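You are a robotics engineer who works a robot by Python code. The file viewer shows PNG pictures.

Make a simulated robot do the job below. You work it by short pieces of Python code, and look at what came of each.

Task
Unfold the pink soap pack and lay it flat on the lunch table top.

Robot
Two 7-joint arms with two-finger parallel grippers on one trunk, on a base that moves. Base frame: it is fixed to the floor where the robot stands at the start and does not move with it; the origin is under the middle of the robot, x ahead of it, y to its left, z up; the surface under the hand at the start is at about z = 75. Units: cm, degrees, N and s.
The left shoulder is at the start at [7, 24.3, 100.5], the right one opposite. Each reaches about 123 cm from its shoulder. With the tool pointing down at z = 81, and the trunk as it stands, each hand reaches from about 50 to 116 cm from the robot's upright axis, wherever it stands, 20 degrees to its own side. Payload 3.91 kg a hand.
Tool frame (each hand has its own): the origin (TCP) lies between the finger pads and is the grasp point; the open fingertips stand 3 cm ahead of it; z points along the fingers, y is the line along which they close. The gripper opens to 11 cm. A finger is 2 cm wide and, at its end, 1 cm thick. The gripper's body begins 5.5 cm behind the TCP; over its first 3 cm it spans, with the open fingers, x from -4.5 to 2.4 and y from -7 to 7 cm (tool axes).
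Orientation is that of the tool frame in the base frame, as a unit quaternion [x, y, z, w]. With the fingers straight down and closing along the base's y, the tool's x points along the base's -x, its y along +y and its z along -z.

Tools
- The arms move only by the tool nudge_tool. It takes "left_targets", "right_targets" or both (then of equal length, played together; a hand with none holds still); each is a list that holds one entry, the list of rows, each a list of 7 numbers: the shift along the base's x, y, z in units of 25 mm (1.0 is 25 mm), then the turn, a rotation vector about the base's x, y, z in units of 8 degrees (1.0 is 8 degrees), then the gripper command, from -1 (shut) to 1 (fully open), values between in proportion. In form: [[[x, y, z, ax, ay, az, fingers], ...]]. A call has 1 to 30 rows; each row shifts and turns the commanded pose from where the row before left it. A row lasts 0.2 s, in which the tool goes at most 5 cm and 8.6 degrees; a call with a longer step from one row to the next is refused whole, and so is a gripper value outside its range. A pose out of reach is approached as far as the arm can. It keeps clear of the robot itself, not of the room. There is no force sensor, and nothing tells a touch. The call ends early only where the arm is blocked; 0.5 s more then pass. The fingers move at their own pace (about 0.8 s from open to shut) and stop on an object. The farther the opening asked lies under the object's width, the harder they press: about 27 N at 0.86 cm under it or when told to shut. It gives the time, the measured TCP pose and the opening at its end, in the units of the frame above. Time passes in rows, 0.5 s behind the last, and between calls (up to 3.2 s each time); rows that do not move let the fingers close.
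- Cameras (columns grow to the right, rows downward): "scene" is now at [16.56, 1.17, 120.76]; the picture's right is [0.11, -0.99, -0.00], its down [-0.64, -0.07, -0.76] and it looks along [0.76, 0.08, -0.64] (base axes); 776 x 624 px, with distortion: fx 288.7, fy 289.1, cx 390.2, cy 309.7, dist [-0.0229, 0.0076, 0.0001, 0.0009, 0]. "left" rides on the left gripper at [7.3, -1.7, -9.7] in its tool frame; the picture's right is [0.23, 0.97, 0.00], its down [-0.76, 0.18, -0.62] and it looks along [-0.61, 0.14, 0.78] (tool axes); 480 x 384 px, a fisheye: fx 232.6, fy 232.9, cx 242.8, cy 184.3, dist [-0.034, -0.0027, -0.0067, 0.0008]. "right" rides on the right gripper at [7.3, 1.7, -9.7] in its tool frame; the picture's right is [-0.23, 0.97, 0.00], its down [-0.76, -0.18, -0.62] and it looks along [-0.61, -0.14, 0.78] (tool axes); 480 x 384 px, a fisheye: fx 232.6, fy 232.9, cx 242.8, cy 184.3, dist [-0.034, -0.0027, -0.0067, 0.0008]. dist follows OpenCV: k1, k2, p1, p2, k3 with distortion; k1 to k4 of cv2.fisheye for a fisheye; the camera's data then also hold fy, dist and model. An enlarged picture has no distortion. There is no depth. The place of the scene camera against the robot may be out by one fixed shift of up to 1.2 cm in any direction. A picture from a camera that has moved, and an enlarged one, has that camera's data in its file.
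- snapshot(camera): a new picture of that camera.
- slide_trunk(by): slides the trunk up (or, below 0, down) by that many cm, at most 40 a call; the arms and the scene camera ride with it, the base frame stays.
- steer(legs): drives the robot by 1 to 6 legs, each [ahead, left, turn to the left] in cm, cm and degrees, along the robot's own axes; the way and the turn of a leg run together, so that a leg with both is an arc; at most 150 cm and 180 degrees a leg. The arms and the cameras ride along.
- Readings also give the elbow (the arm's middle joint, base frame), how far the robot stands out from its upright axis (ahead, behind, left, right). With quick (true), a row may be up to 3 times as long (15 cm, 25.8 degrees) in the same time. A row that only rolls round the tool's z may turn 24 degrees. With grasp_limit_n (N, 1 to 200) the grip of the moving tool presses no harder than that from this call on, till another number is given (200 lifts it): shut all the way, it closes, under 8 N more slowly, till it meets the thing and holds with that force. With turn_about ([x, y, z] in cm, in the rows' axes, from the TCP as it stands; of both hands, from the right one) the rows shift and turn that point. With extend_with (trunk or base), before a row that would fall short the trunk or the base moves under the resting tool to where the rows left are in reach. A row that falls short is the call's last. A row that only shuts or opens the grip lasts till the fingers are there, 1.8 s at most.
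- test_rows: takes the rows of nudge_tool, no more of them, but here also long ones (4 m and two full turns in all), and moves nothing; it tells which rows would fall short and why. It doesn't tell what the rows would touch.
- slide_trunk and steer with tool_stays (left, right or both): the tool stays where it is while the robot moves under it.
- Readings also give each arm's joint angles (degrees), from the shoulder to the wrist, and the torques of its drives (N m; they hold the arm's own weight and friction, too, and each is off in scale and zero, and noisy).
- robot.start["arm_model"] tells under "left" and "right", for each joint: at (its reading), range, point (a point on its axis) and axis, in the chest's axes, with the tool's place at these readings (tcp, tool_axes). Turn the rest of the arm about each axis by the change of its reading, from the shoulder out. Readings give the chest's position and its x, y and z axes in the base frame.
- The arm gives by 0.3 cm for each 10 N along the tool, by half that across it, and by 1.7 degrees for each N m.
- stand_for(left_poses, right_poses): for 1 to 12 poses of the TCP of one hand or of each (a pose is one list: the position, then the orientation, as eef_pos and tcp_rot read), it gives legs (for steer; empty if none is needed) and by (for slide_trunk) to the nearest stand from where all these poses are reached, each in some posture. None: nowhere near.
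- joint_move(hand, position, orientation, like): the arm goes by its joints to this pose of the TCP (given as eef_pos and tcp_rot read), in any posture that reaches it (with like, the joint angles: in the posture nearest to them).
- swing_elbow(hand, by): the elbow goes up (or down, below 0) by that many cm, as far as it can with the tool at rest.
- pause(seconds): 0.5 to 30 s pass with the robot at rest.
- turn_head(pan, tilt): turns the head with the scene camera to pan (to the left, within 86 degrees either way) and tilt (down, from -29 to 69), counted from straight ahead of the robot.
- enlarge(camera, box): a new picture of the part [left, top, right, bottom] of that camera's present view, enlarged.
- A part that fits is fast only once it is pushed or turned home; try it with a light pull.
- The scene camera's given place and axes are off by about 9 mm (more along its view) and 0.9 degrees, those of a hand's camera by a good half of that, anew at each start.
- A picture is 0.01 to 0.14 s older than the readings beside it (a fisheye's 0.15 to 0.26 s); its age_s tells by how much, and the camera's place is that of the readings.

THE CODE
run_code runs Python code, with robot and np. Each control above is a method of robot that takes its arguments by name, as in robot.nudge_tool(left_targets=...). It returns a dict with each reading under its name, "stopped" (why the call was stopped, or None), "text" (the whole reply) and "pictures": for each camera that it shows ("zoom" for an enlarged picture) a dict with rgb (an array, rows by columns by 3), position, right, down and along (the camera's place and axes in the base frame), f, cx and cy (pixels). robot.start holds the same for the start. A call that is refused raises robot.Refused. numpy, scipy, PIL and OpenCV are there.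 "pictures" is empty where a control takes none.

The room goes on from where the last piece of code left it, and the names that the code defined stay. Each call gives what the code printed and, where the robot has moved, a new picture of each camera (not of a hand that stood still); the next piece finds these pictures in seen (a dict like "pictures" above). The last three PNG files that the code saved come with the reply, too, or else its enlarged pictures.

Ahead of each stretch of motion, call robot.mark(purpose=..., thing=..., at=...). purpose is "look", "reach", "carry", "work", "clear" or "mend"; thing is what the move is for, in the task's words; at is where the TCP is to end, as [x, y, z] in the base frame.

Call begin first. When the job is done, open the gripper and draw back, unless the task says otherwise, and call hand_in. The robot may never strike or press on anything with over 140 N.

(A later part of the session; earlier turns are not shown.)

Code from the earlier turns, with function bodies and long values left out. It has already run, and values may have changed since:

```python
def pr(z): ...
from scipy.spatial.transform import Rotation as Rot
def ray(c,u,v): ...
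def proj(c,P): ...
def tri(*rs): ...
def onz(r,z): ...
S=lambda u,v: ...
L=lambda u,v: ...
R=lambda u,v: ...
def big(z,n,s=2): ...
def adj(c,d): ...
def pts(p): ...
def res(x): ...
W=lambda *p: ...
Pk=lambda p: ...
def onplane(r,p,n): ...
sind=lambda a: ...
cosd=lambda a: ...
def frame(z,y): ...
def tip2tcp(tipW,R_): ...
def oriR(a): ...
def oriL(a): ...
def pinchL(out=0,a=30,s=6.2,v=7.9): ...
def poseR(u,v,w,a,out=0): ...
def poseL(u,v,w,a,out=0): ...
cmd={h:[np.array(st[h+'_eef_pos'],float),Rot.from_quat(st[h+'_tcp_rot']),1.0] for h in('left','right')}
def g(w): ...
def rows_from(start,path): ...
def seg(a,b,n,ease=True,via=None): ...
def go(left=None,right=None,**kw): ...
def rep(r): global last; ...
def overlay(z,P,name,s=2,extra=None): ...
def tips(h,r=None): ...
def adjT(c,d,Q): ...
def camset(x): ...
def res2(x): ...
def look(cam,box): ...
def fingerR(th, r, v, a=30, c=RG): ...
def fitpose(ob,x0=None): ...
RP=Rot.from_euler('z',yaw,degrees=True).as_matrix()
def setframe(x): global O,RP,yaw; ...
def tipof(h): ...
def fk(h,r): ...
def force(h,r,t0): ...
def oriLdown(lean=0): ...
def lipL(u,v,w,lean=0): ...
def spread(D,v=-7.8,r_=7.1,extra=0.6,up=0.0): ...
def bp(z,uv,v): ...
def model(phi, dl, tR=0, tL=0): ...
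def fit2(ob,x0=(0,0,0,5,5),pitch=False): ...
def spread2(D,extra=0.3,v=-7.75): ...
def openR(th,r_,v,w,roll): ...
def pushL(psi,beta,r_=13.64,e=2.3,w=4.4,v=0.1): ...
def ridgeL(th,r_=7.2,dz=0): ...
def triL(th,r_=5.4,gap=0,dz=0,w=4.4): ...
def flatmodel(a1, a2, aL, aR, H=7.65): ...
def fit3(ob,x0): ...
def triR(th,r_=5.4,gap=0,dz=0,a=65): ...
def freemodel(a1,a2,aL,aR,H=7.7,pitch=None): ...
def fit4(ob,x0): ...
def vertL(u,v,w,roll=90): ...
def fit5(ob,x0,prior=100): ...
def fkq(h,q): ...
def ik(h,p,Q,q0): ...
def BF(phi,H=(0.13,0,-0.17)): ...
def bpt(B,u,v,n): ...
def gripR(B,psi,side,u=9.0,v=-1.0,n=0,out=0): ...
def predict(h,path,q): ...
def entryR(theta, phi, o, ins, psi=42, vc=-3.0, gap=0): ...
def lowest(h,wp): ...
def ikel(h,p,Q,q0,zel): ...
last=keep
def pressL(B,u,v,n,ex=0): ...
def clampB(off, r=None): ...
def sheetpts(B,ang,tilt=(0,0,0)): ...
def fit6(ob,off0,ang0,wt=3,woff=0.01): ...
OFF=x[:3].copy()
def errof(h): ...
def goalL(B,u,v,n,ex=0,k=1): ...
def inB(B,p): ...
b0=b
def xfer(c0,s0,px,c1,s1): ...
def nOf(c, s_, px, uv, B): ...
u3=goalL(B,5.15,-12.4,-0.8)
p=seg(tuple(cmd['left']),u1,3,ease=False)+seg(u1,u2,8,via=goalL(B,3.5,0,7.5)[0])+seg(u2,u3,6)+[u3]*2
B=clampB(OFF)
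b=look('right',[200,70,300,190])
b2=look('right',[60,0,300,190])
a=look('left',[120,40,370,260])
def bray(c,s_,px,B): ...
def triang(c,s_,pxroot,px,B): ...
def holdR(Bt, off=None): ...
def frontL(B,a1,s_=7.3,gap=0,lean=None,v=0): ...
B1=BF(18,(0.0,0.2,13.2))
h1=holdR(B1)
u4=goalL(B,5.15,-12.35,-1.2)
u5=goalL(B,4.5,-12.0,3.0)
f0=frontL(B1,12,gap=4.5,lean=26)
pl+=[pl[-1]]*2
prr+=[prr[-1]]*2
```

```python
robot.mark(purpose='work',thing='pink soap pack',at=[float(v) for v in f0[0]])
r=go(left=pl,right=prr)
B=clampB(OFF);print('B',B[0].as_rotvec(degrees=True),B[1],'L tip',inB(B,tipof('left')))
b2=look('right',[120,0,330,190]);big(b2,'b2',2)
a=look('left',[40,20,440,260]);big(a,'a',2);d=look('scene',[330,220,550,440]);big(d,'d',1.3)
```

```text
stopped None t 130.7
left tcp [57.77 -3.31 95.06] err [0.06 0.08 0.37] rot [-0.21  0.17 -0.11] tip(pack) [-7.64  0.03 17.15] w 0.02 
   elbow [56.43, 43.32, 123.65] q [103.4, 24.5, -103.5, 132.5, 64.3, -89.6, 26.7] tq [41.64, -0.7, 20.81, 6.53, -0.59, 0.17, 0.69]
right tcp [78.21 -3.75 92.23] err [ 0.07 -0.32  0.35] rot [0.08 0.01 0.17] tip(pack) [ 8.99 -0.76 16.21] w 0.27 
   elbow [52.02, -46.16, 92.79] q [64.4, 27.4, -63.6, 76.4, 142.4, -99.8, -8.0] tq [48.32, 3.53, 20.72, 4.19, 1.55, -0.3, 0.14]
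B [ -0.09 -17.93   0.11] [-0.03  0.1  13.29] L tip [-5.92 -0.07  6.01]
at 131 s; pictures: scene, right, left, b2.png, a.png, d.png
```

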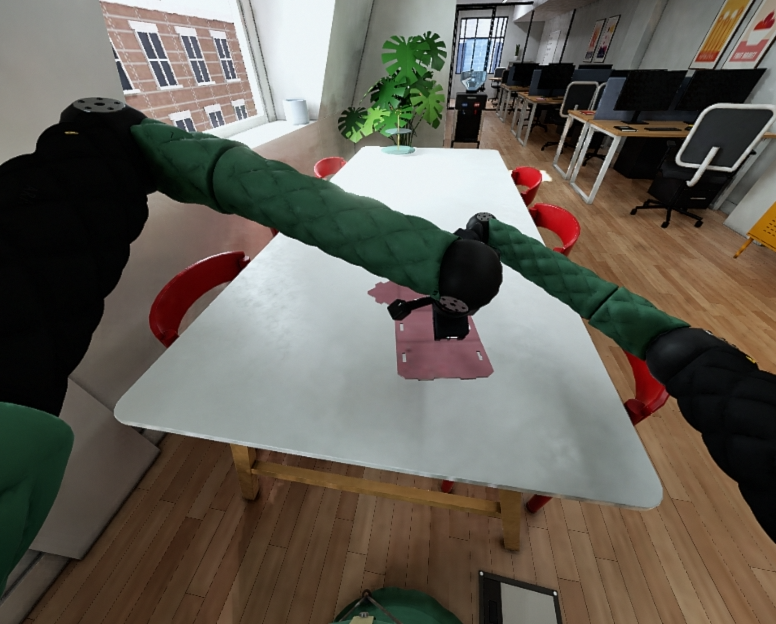

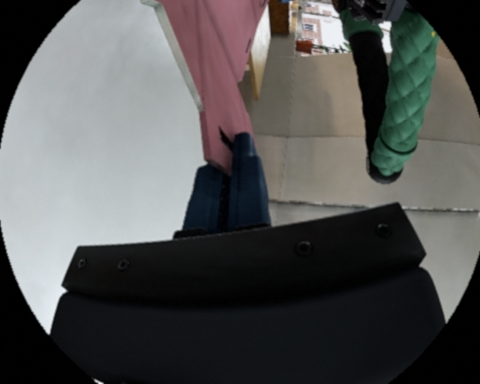

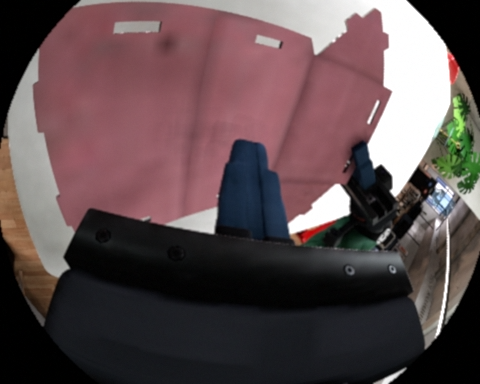

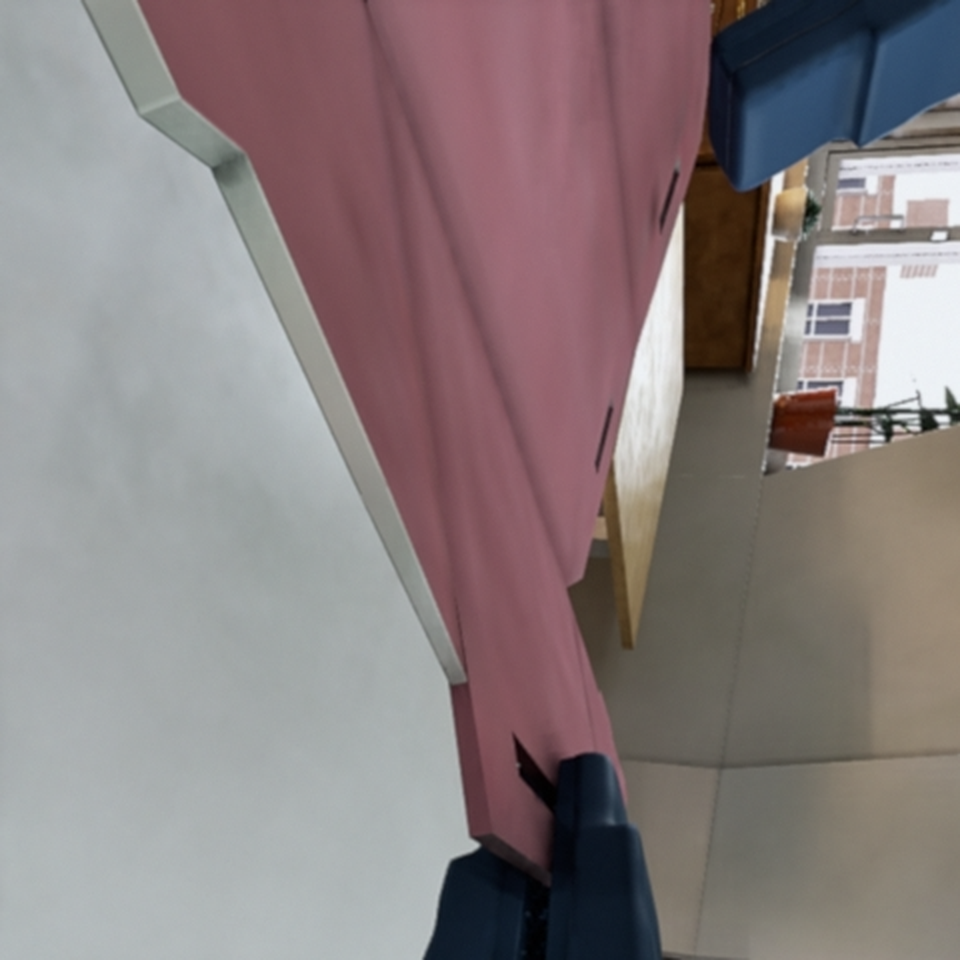

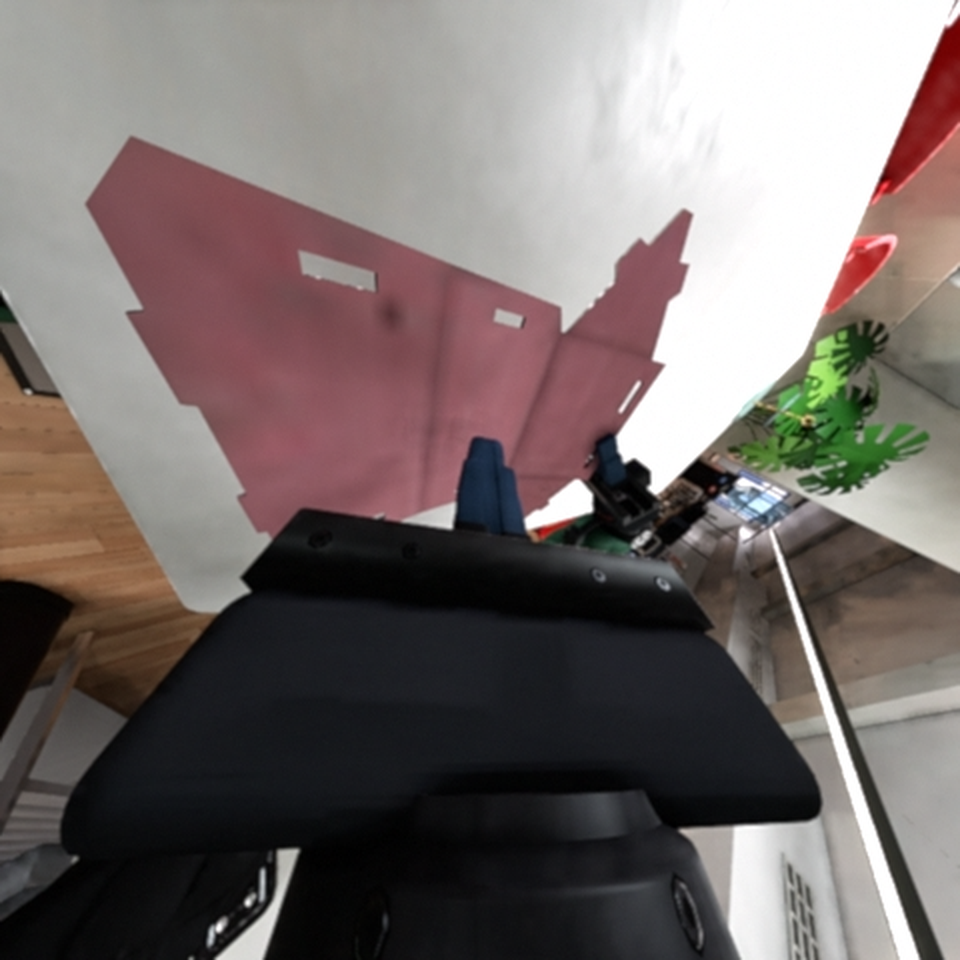

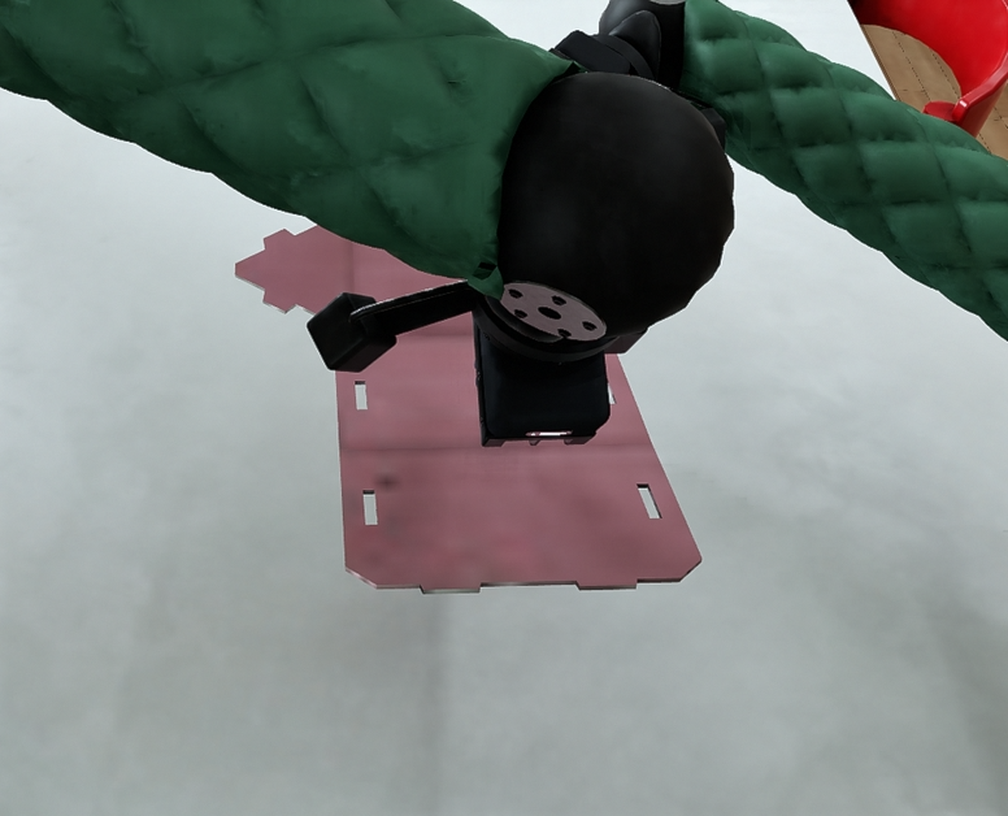

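```python
print('R rest',triang(b2,2,(466,680),(246,152),B))
ob=[(b2,2,'FR',488,833),(b2,2,'cBL',567,587),(b2,2,'cTL',584,577),(b2,2,'rtR',466,680),(b2,2,'cBR',367,2),(b2,2,'bTL',701,137),(b2,2,'apL',626,797),
(a,2,'bTL',132,137),(a,2,'bBL',86,204),(a,2,'cTL',559,307),(a,2,'apL',688,211),(a,2,'FL',664,364),
(d,1.3,'apL',235,270),(d,1.3,'bTL',345,567),(d,1.3,'bBL',377,586),(d,1.3,'bBR',680,579),(d,1.3,'bTR',702,560)]
x=fit6(ob,OFF,[20,0,3,0],wt=2)
print('bTL by right cam',nOf(b2,2,(701,137),(-17.3,8.38),B))
```

```text
R rest 0.7208466582909935
res [  1.  -7.   1.  -2.   0.  -4.  -1. -18.   4.   2.  -2.  -4.  -4. -12.   9.   1.  13.  -1.   6.  -3.   5.  -9.   6.  -4.  -3.   2.  -1.  -2.  -4.  -3.  -0.  -3.  -1.
  -3.]
off [ 0.23 -0.44 -0.02] foot,ridge,L,R [23.85 -0.82  1.21  0.  ] tilt [ 0.45  0.18 -0.38]
bTL by right cam [-17.     8.79   7.42]
at 131 s; pictures: none, as the robot has not moved
```

```python
OFF=np.array([0.3,-0.4,0]);B=clampB(OFF)
def arcL(a1,gap=0):
    pitch=18-a1;lean=32+7*np.clip((24-a1)/45,0,1);D=lean-pitch
    return frontL(B,a1,7.2,gap=abs(sind(D))*0.9+gap,lean=D)
pl=seg(tuple(cmd['left']),arcL(24),4,ease=False)+[arcL(a_) for a_ in (19,13,7,1,-5,-10,-14.5,-18,-20,-21)]+[arcL(-21)]*2
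robot.mark(purpose='work',thing='pink soap pack',at=[float(v) for v in pl[-1][0]])
r=go(left=pl)
B=clampB(OFF);t=inB(B,tipof('left'));print('L tip',t,'angle',np.degrees(np.arctan2(t[2]-0.16,0.13-t[0])))
b2=look('right',[120,0,330,190]);big(b2,'b2',2)
a=look('left',[40,20,440,260]);big(a,'a',2);d=look('scene',[330,220,550,440]);big(d,'d',1.3)
```

```text
stopped None t 133.9
left tcp [59.35 -2.91 86.52] err [-0.01  0.21  0.29] rot [ 0.05  0.12 -0.35] tip(pack) [-5.72  0.23  8.82] w 0.02 
   elbow [58.26, 41.43, 119.2] q [98.3, 22.2, -112.0, 131.2, 48.3, -90.1, 31.6] tq [41.38, 1.19, 19.68, 8.57, -0.51, 0.06, 0.68]
right tcp [78.19 -3.77 92.19] err [ 0.05 -0.34  0.31] rot [ 0.18  0.04 -0.  ] tip(pack) [ 8.98 -0.77 16.18] w 0.27 
   elbow [52.37, -46.29, 93.37] q [64.8, 27.7, -64.7, 76.4, 143.1, -99.4, -8.5] tq [48.51, 3.68, 20.87, 3.31, 1.8, -0.5, 0.13]
L tip [-6.7   0.08 -2.48] angle -21.11834150180922
at 134 s; pictures: scene, left, b2.png, a.png, d.png
```

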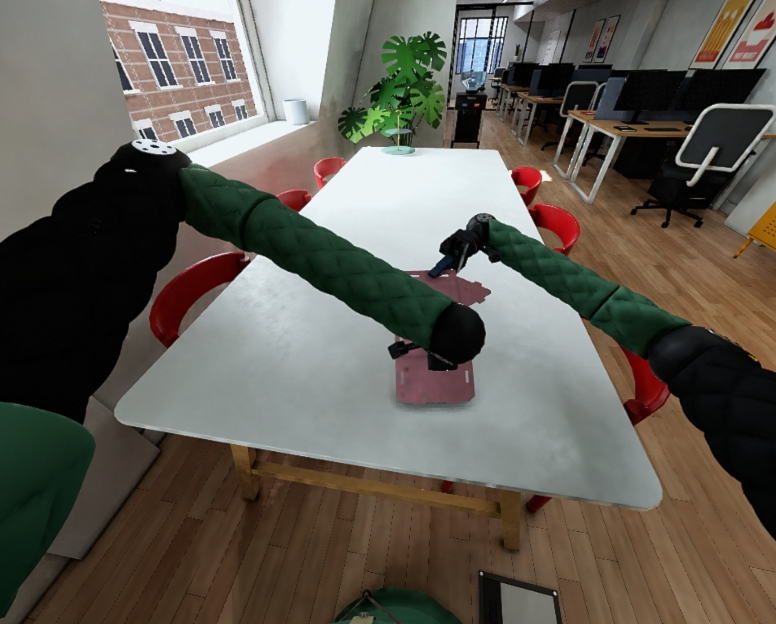

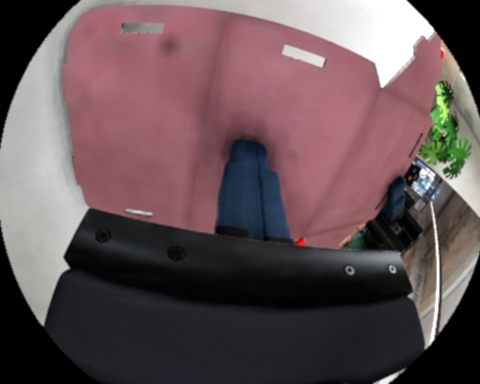

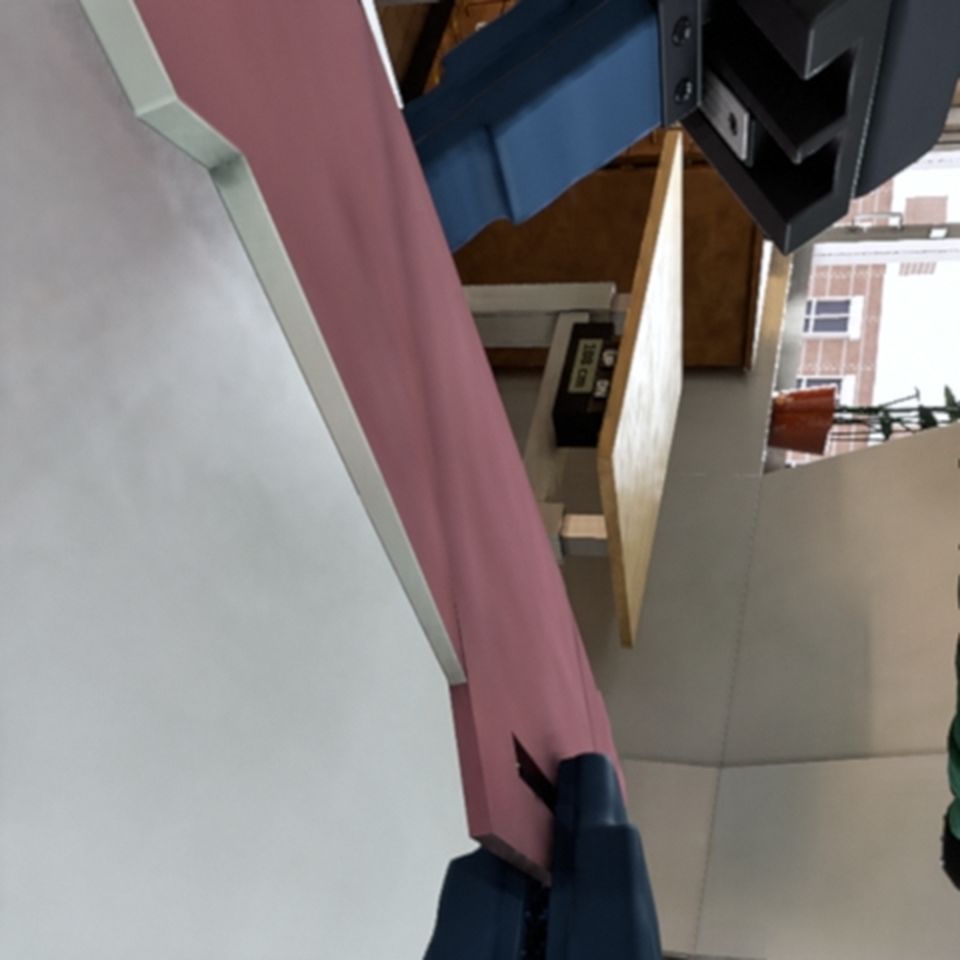

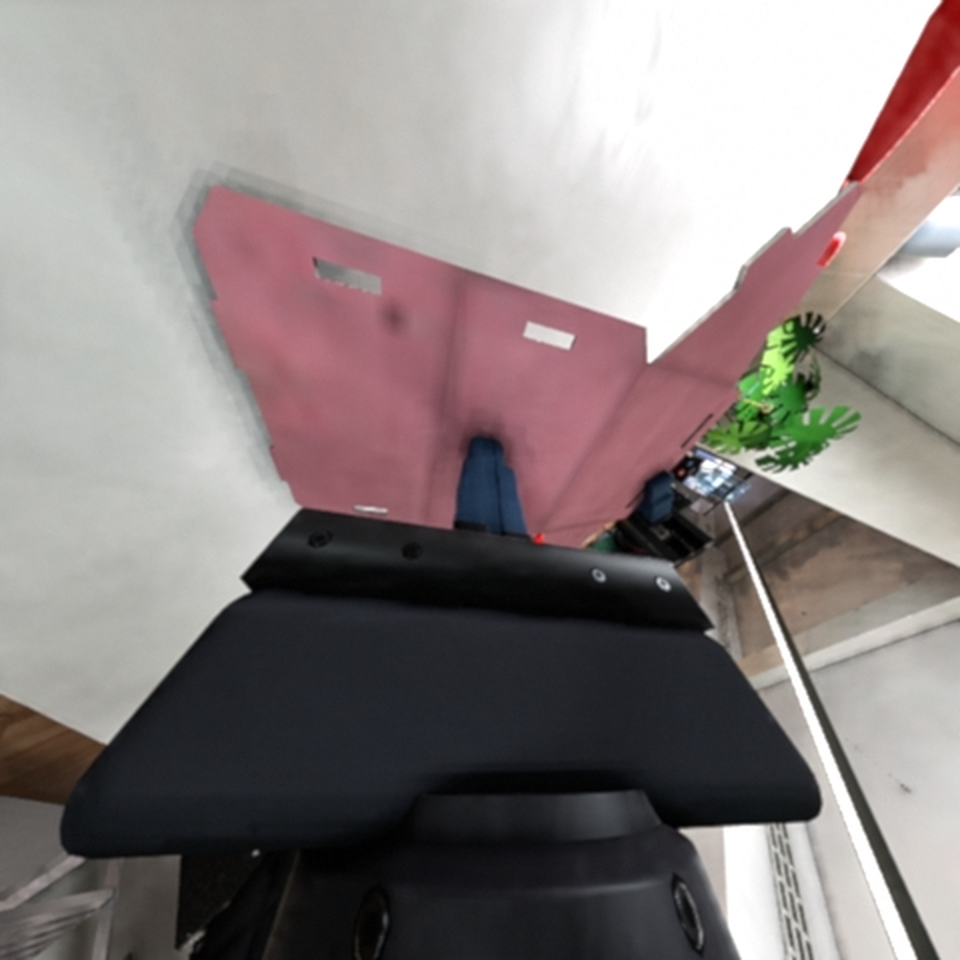

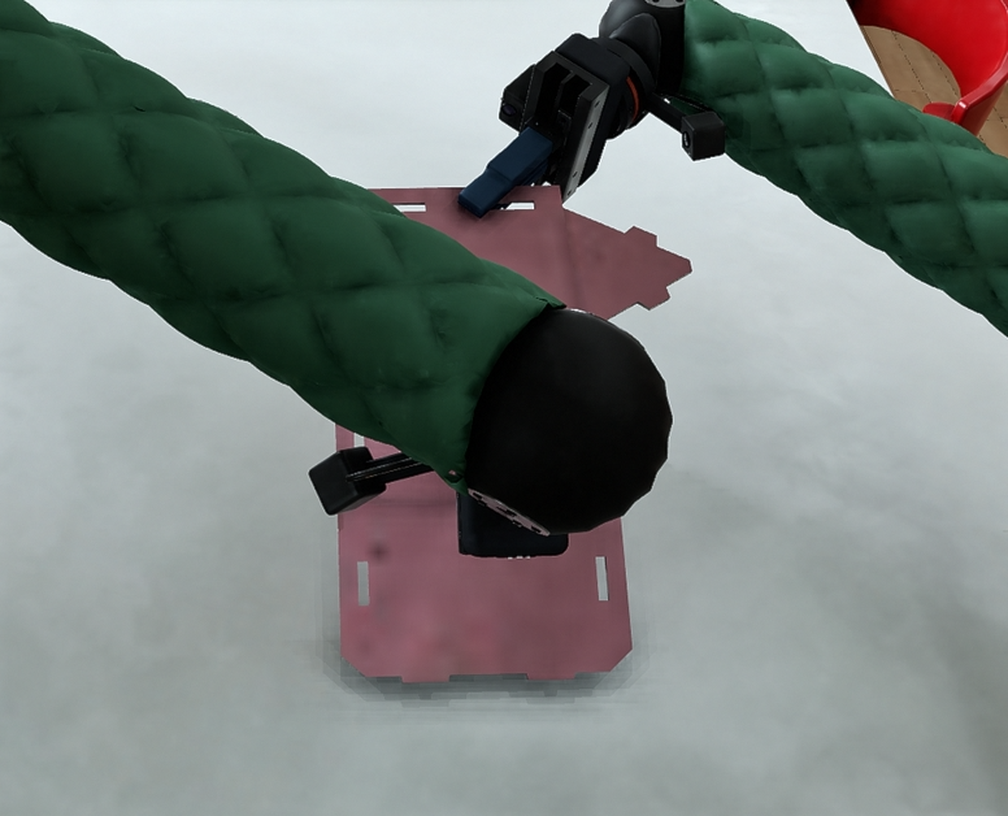

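```python
pl=[arcL(a_) for a_ in (-18,-13,-7,-1,5,11)]+[arcL(14,0.6)]+[arcL(15,1.0)]*2
robot.mark(purpose='work',thing='pink soap pack',at=[float(v) for v in pl[-1][0]])
r=go(left=pl)
B=clampB(OFF)
b2=look('right',[160,0,300,160]);big(b2,'b2',2)
a=look('left',[40,20,440,260]);big(a,'a',2);d=look('scene',[330,220,550,440]);big(d,'d',1.3)
```

```text
stopped None t 135.8
left tcp [58.11 -3.1  92.41] err [0.02 0.27 0.32] rot [-0.31  0.04 -0.2 ] tip(pack) [-7.21  0.18 14.54] w 0.02 
   elbow [57.0, 42.84, 121.92] q [101.8, 24.0, -106.0, 132.4, 59.7, -89.3, 28.1] tq [41.45, 0.43, 20.38, 6.6, -0.53, 0.01, 0.59]
right tcp [78.18 -3.77 92.21] err [ 0.04 -0.34  0.33] rot [0.14 0.31 0.03] tip(pack) [ 8.96 -0.78 16.21] w 0.27 
   elbow [52.37, -46.29, 93.37] q [64.8, 27.6, -64.7, 76.3, 143.2, -99.5, -8.4] tq [47.91, 3.01, 20.66, 3.34, 1.63, -0.47, 0.06]
at 136 s; pictures: scene, left, b2.png, a.png, d.png
```

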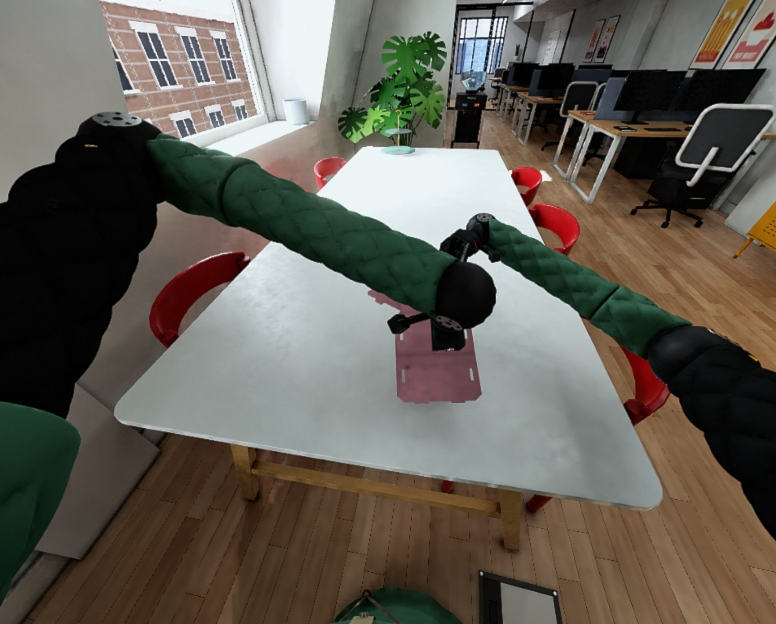

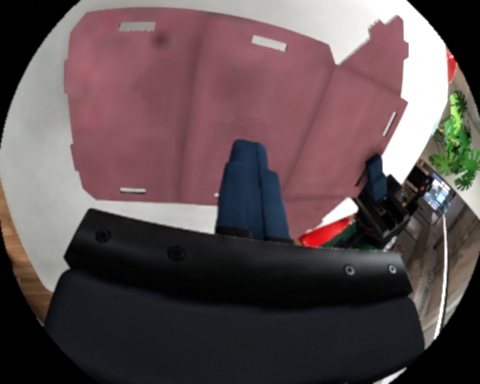

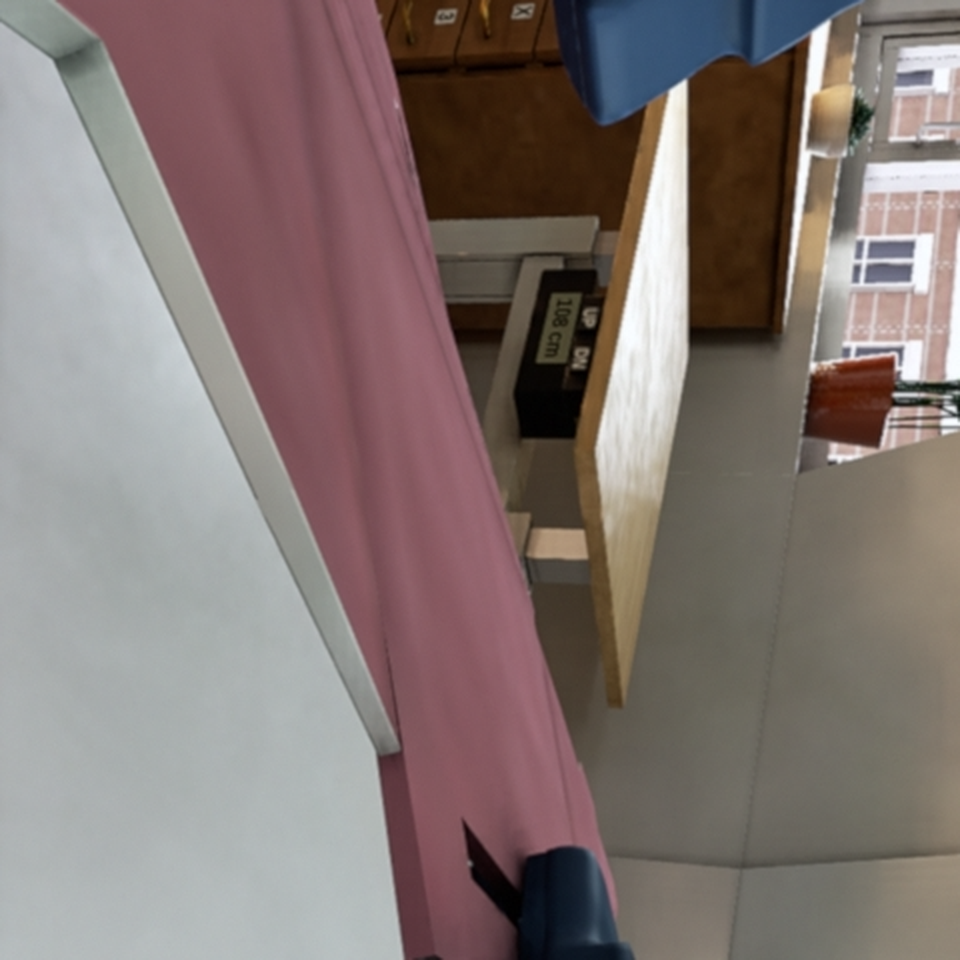

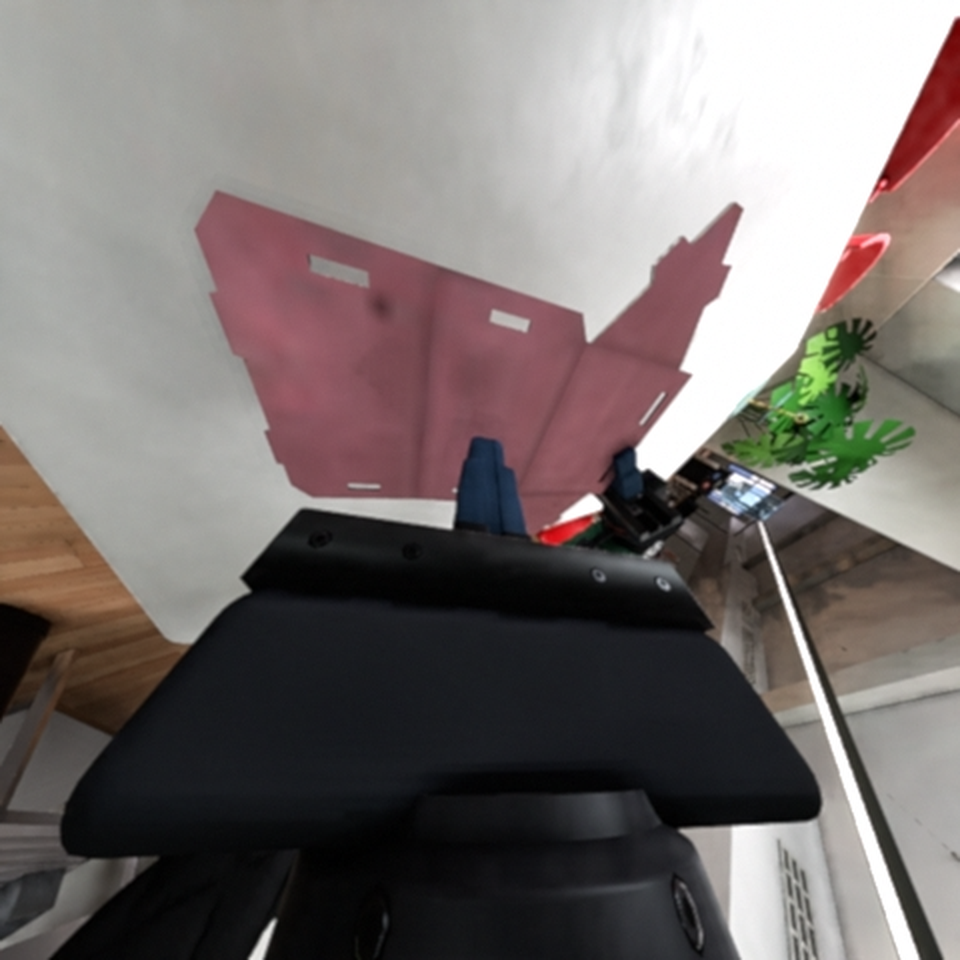

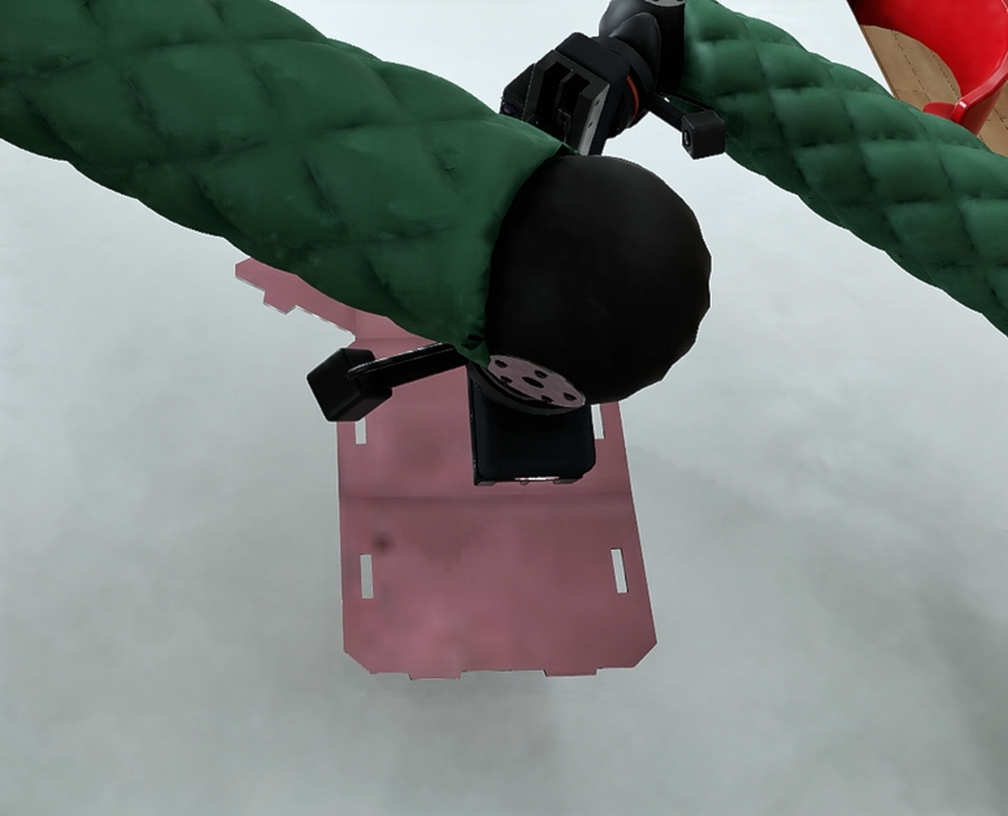

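```python
ob=[(b2,2,'rtR',400,748),(b2,2,'apL',618,912),
(a,2,'bTL',217,191),(a,2,'bBL',195,229),(a,2,'cTL',582,314),(a,2,'apL',738,205),(a,2,'FL',691,375),(a,2,'bTR',314,497),(a,2,'bBR',290,483),
(d,1.3,'apL',235,270),(d,1.3,'bTL',344,651),(d,1.3,'bBL',371,672),(d,1.3,'bBR',633,667),(d,1.3,'bTR',657,642),(d,1.3,'cBL',355,338)]
x=fit6(ob,OFF,[0,0,3,0],wt=2)
P=sheetpts(B,x[3:7])
for k in ('bBL','bBR','ridgeL','cBL','FL'): print(k,P[k])
for a1 in (-8,-6,-4,-2,0):
    P=sheetpts(B,[a1,-1,3,0],(0,0,-0.28));print(a1,{k:np.round((proj(b2,W(P[k]))[0]+.5)*2-.5) for k in('bTL','ridgeL','cTL')})
```

```text
res [  1.  -2.  -0. -12.   2.  -2.   3.  -1.  -1.  -3.  -2.  -5.  -0.  -6.   1.  -0.   5.   2.  -1.  -1.  -2.  -5.  -3.  -4.   5.  -4.   2.  -2.   1.  -1.]
off [ 0.16 -0.31 -0.17] foot,ridge,L,R [-2.78 -0.9   2.52  0.  ] tilt [ 0.42 -0.06 -0.34]
bBL [-18.45   7.19   6.48]
bBR [-18.44  -6.91   6.49]
ridgeL [-9.36  8.52 10.03]
cBL [-0.06  7.2  13.49]
FL [10.99  7.2  17.  ]
-8 {'bTL': array([359.,  96.]), 'ridgeL': array([444., 339.]), 'cTL': array([534., 611.])}
-6 {'bTL': array([379.,  87.]), 'ridgeL': array([456., 334.]), 'cTL': array([535., 611.])}
-4 {'bTL': array([400.,  78.]), 'ridgeL': array([468., 330.]), 'cTL': array([537., 610.])}
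-2 {'bTL': array([421.,  70.]), 'ridgeL': array([480., 326.]), 'cTL': array([539., 610.])}
0 {'bTL': array([442.,  62.]), 'ridgeL': array([492., 322.]), 'cTL': array([540., 610.])}
at 136 s; pictures: none, as the robot has not moved
```

```python
B=clampB(OFF);eR=errof('right');eL=errof('left')
B2=BF(17.5,(-0.3,0.1,-0.17+20.0*sind(18.5)));h2=holdR(B2)
uE=B2[1][0]-20.0*cosd(18.5);print('back edge at',uE)
# the lip's underside edge where the finger axis crosses it, in the held pose
Qh=h2[1];pt_=Pk(h2[0]+eR);zt=RP.T@Qh.apply([0,0,1]);ins=(11.72-9.245-OFF[0])/cosd(45)
c0=pt_+(3-ins)*zt-0.14*RP.T@Qh.apply([0,1,0]);Ls=np.hypot(c0[0]-uE,c0[2]+0.32);s0=np.degrees(np.arctan2(c0[2]+0.32,c0[0]-uE));print(ins,c0,Ls,s0)
def downR(sig,phi,o,back=0):
    Bt=BF(phi);z=Bt[0].apply([-cosd(45),sind(45),0]);n=Bt[0].apply([0,0,1]);Q=frame(z,n)
    c=np.array([uE+Ls*cosd(sig),c0[1],-0.32+Ls*sind(sig)]);zh=z*[1,1,0];zh/=np.linalg.norm(zh)
    return (tip2tcp(W(c+ins*z+o/2*n-back*zh),Q)-eR,Q,g(o))
prr=seg(tuple(cmd['right']),h2,7)+[(h2[0],h2[1],g(0.7))]
for t in np.linspace(0,1,13)[1:]:
    prr.append(downR(s0+(4.7-s0)*t,17.5+8.5*t,0.7+9.8*min(1,t*1.1)))
prr+=[prr[-1]]*2
hv=vertL(uE+1.4,0.3,4.6);hv=(hv[0]-eL,hv[1],-1);hw=vertL(uE+1.4,0.3,1.4);hw=(hw[0]-eL,hw[1],-1)
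pl=seg(tuple(cmd['left']),hv,12,via=W(-14,0.2,17))+seg(hv,hw,6)
for wl,wr in zip(pl+[pl[-1]]*9,prr): print(np.round(Pk(wl[0]+eL+3*wl[1].apply([0,0,1])),1),np.round(Pk(wr[0]+eR),1),lowest('right',(wr[0]+eR,wr[1],wr[2])))
pl+=[pl[-1]]*(len(prr)-len(pl))
print(robot.test_rows(left_targets=[rows_from(cmd['left'],pl)],right_targets=[rows_from(cmd['right'],prr)])['text'])
for i,(q,e,el,wr) in enumerate(predict('right',prr,np.array(last['right_joint angles']))):
    if i%4==2: print(np.round(q),np.round(el,1))
print(predict('left',pl,np.array(last['left_joint angles']))[-1])
```

```text
back edge at -19.266473104123985
3.0759144981614837 [10.8  -3.    9.53] 31.634754254232668 18.138537725667412
[-7.8  0.2 14.5] [11.  -2.9 16.1] [10.5, 14.64, 15.4]
[-8.6  0.3 14.4] [10.9 -2.9 15.1] [9.47, 13.61, 14.37]
[-9.5  0.3 14.1] [10.9 -2.9 13.9] [8.25, 12.39, 13.16]
[-10.6   0.3  13.6] [10.8 -2.9 12.6] [6.96, 11.11, 11.87]
[-11.7   0.3  12.9] [10.8 -2.9 11.4] [5.74, 9.9, 10.65]
[-12.8   0.4  11.9] [10.7 -2.9 10.4] [4.71, 8.87, 9.62]
[-13.9   0.4  10.8] [10.7 -2.9  9.6] [4.0, 8.15, 8.91]
[-14.9   0.4   9.5] [10.7 -2.9  9.6] [4.0, 7.82, 8.91]
[-15.9   0.3   8.2] [10.7 -2.9  9.7] [4.05, 7.42, 8.9]
[-16.7   0.3   6.8] [10.7 -2.9  9.5] [3.93, 6.8, 8.72]
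[-17.4   0.3   5.6] [10.7 -2.9  9.3] [3.8, 6.17, 8.53]
[-17.9   0.3   4.6] [10.7 -2.9  9.1] [3.67, 5.54, 8.33]
[-17.9   0.3   4.2] [10.6 -2.9  9. ] [3.53, 4.91, 8.13]
[-17.9   0.3   3.7] [10.6 -2.9  8.8] [3.39, 4.28, 7.92]
[-17.9   0.3   3. ] [10.5 -2.9  8.5] [3.24, 3.64, 7.7]
[-17.9   0.3   2.3] [10.4 -2.9  8.3] [3.09, 3.0, 7.48]
[-17.9   0.3   1.8] [10.2 -2.9  8.1] [2.93, 2.36, 7.25]
[-17.9   0.3   1.4] [10.1 -2.9  7.9] [2.76, 1.72, 7.01]
[-17.9   0.3   1.4] [ 9.9 -2.9  7.6] [2.55, 1.08, 6.73]
[-17.9   0.3   1.4] [ 9.9 -2.9  7. ] [1.97, 0.44, 6.08]
[-17.9   0.3   1.4] [ 9.9 -2.9  7. ] [1.97, 0.44, 6.08]
[-17.9   0.3   1.4] [ 9.9 -2.9  7. ] [1.97, 0.44, 6.08]
every row is in reach
[  63.   27.  -66.   74.  142. -100.  -11.] [ 52.5 -45.5  91.6]
[  61.   26.  -67.   72.  140. -100.  -14.] [ 51.9 -45.   89.9]
[  61.   26.  -67.   72.  139. -100.  -16.] [ 51.8 -45.1  89.9]
[ 61.  27. -67.  73. 137. -99. -18.] [ 51.6 -45.5  89.7]
[ 60.  27. -67.  74. 135. -98. -20.] [ 51.1 -46.1  89.4]
(array([  87.4 ,   24.95, -105.7 ,  127.7 ,   77.62,  -78.23,   21.32]), np.float64(3.639466233938562e-13), array([ 57.69,  43.71, 109.4 ]), array([49.13, -4.37, 98.45]))
at 136 s; pictures: scene
```

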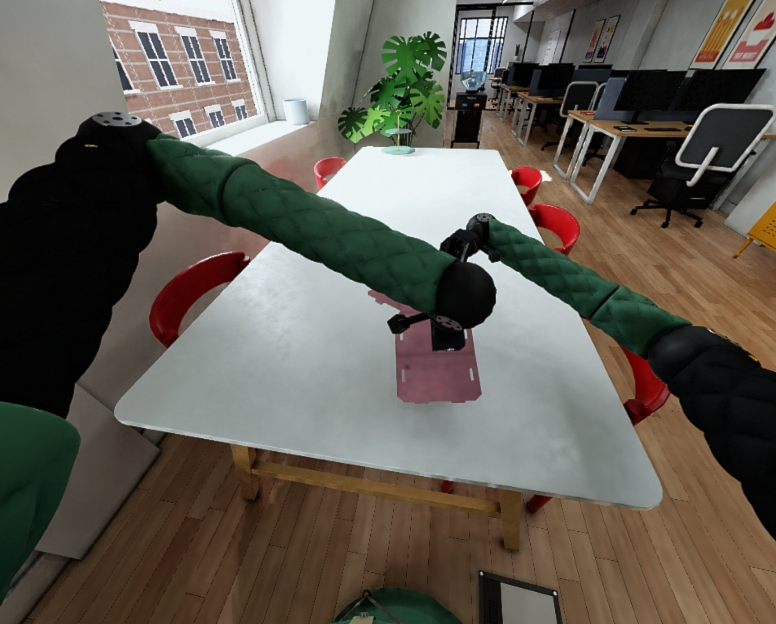

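```python
robot.mark(purpose='carry',thing='pink soap pack',at=[float(v) for v in prr[-1][0]])
r=go(left=pl,right=prr)
print(lowest('right',(np.array(last['right_eef_pos']),Rot.from_quat(last['right_tcp_rot']),g(last['right_gripper_width']))))
b2=look('right',[60,0,330,250]);big(b2,'b2',2)
a=look('left',[100,20,440,260]);big(a,'a',2);d=look('scene',[340,260,530,450]);big(d,'d',1.3)
```

```text
stopped None t 140.6
left tcp [49.08 -4.05 79.71] err [-0.05  0.32  0.27] rot [ 0.09 -0.08 -0.16] tip(pack) [-17.93   0.36   1.35] w 0.02 
   elbow [57.57, 43.79, 110.21] q [88.4, 25.1, -105.6, 129.1, 77.8, -78.5, 22.4] tq [40.71, 0.73, 20.77, 10.15, -0.21, 0.38, 0.61]
right tcp [76.95 -3.78 82.28] err [-0.13 -0.17  0.28] rot [ 0.12 -0.03  0.22] tip(pack) [ 7.85 -0.64  5.99] w 10.5 
   elbow [50.78, -46.78, 89.26] q [60.3, 28.1, -66.1, 76.3, 134.3, -96.8, -19.9] tq [47.01, 4.5, 20.35, 4.4, 1.5, -0.54, 0.08]
[1.91, 0.4, 6.01]
at 141 s; pictures: scene, right, left, b2.png, a.png, d.png
```

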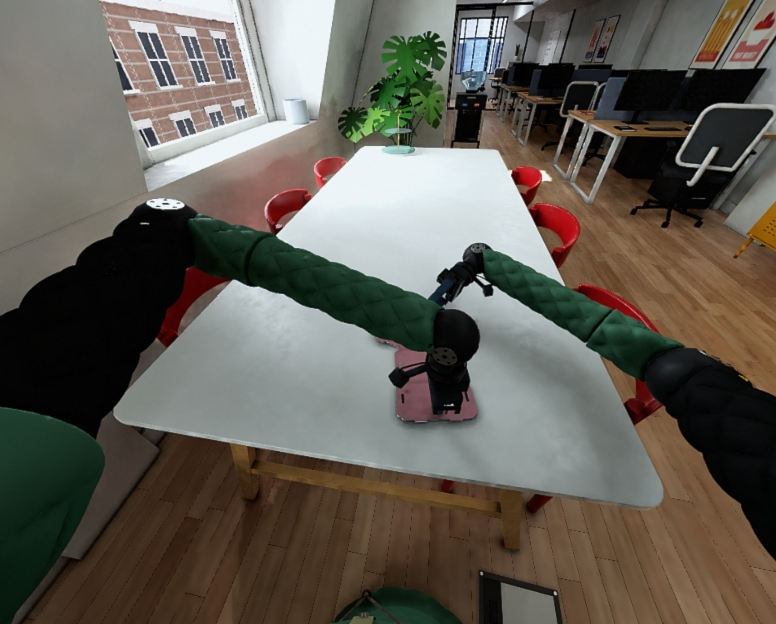

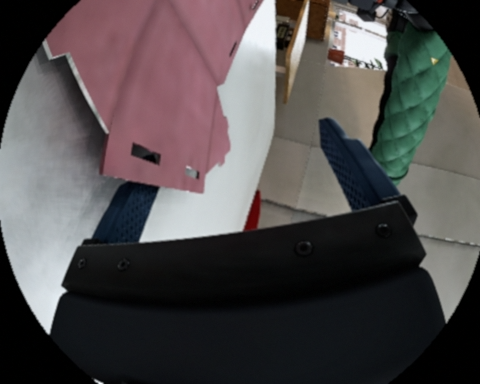

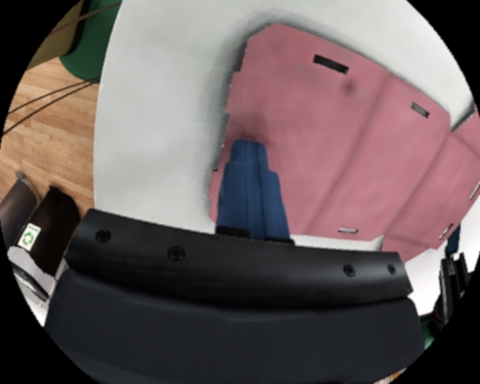

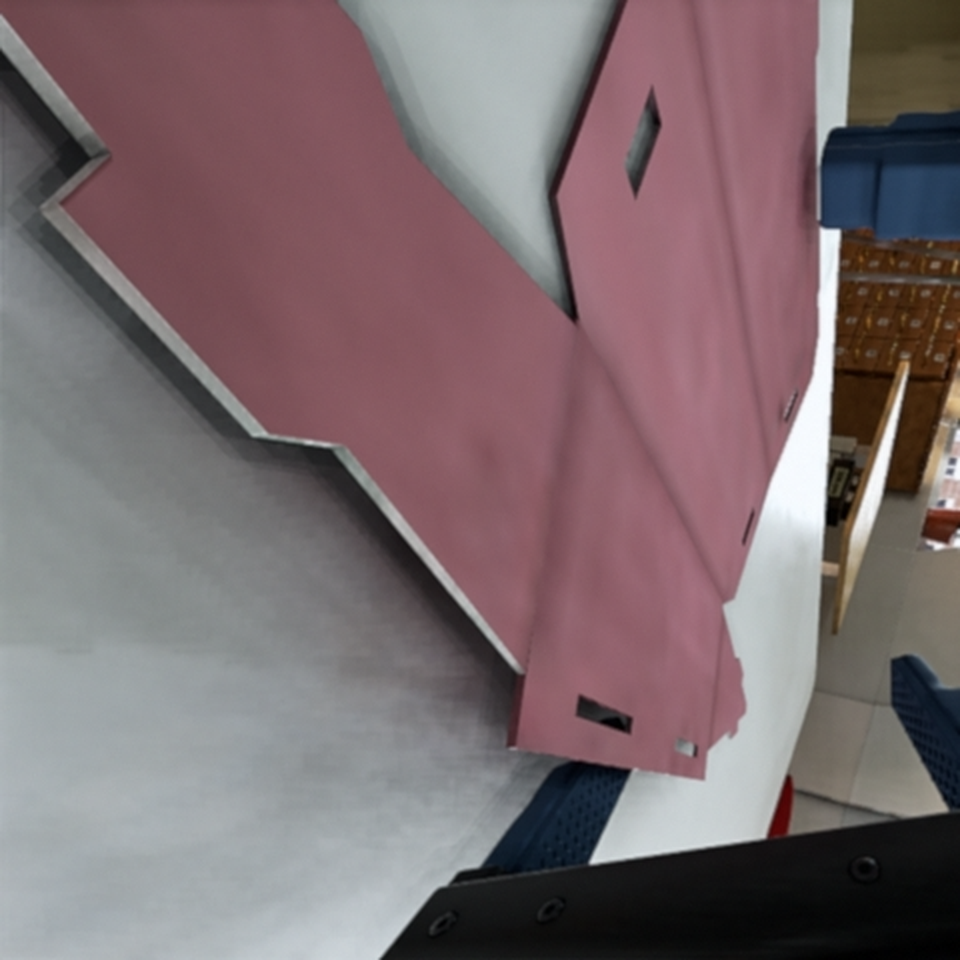

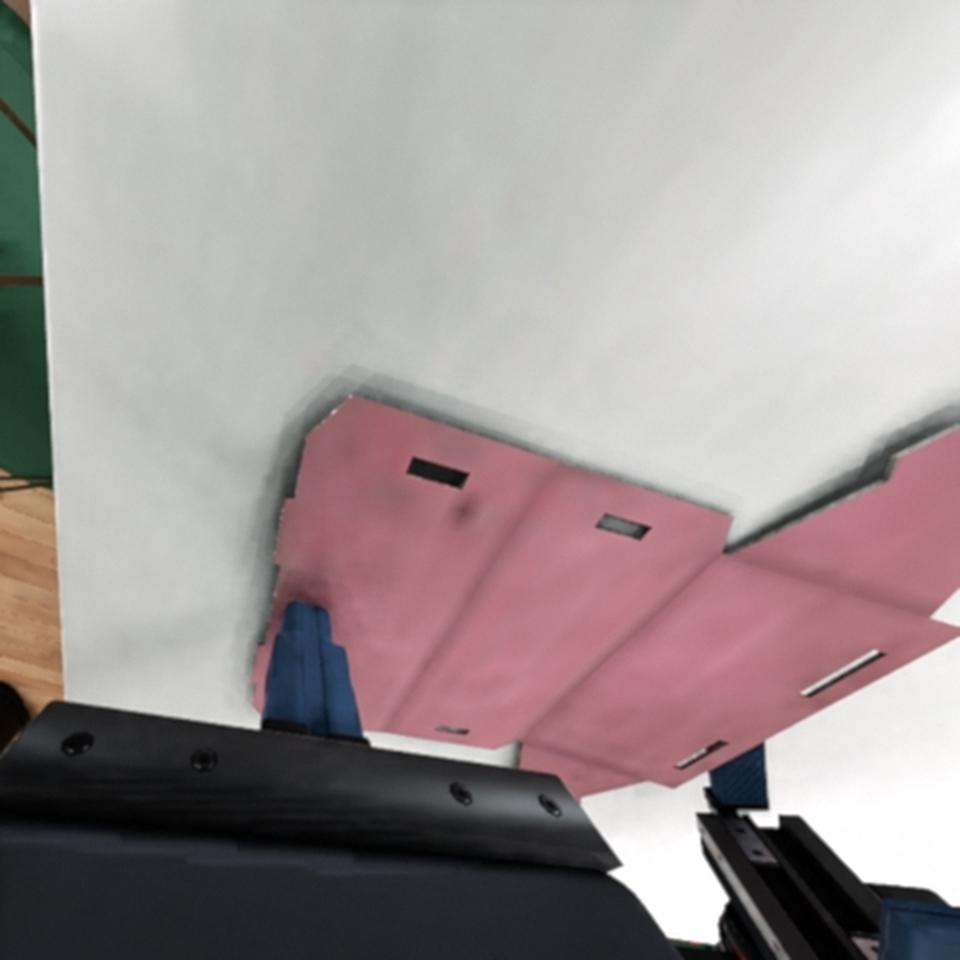

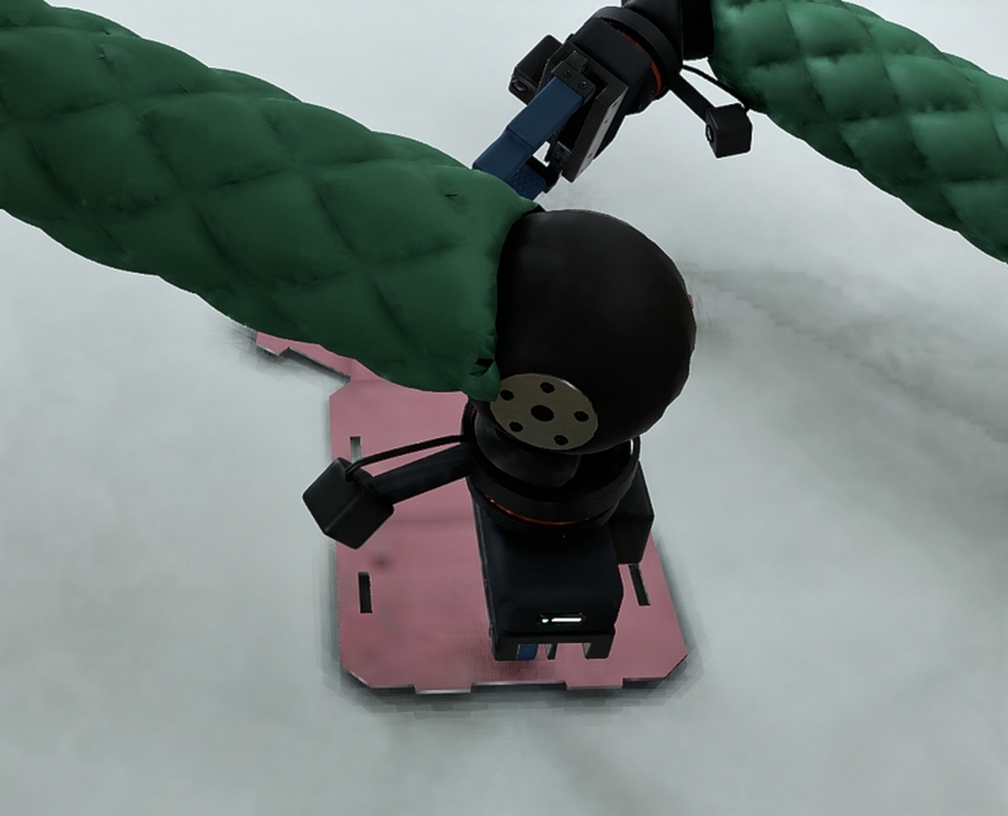

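```python
eL=errof('left');eR=errof('right')
hp=vertL(-18.6,0.3,-0.2);hp=(hp[0]-eL,hp[1],-1)
hu=vertL(-17.5,3.0,7.0);hu=(hu[0]-eL,hu[1],g(4))
r0=tuple(cmd['right']);zh=r0[1].apply([0,0,1])*[1,1,0];zh/=np.linalg.norm(zh)
w1=(r0[0]-4.6*zh,r0[1],r0[2]);w2=(r0[0]-8*zh+[0,0,1.5],r0[1],r0[2])
pl=seg(tuple(cmd['left']),hp,4)+[hp]*9+[(hp[0]+[0,0,1.2],hp[1],-1)]+seg((hp[0]+[0,0,1.2],hp[1],-1),hu,4)+[hu]
prr=[r0]*4+seg(r0,w1,7,ease=False)+seg(w1,w2,4,ease=False)
robot.mark(purpose='clear',thing='pink soap pack',at=[float(v) for v in w2[0]])
r=go(left=pl,right=prr)
b2=look('right',[60,0,300,200]);big(b2,'b2',2)
a=look('left',[160,40,460,260]);big(a,'a',2);d=look('scene',[340,260,530,450]);big(d,'d',1.3)
```

```text
stopped None t 144.8
left tcp [49.29 -1.33 85.33] err [0.05 0.36 0.24] rot [-0.08 -0.09 -0.08] tip(pack) [-17.39   3.03   6.97] w 4.03 
   elbow [56.0, 47.07, 113.14] q [92.3, 28.9, -102.4, 132.2, 83.1, -80.4, 20.6] tq [39.77, -0.14, 19.77, 9.15, 0.07, 0.22, 0.73]
right tcp [83.11 -9.08 83.72] err [-0.   -0.21  0.22] rot [ 0.12 -0.03  0.22] tip(pack) [13.32 -6.65  7.43] w 10.5 
   elbow [52.53, -45.62, 91.85] q [63.8, 26.8, -65.6, 65.6, 135.0, -104.7, -23.9] tq [49.86, 3.51, 19.15, 3.69, 1.52, -0.53, 0.02]
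at 145 s; pictures: scene, right, left, b2.png, a.png, d.png
```

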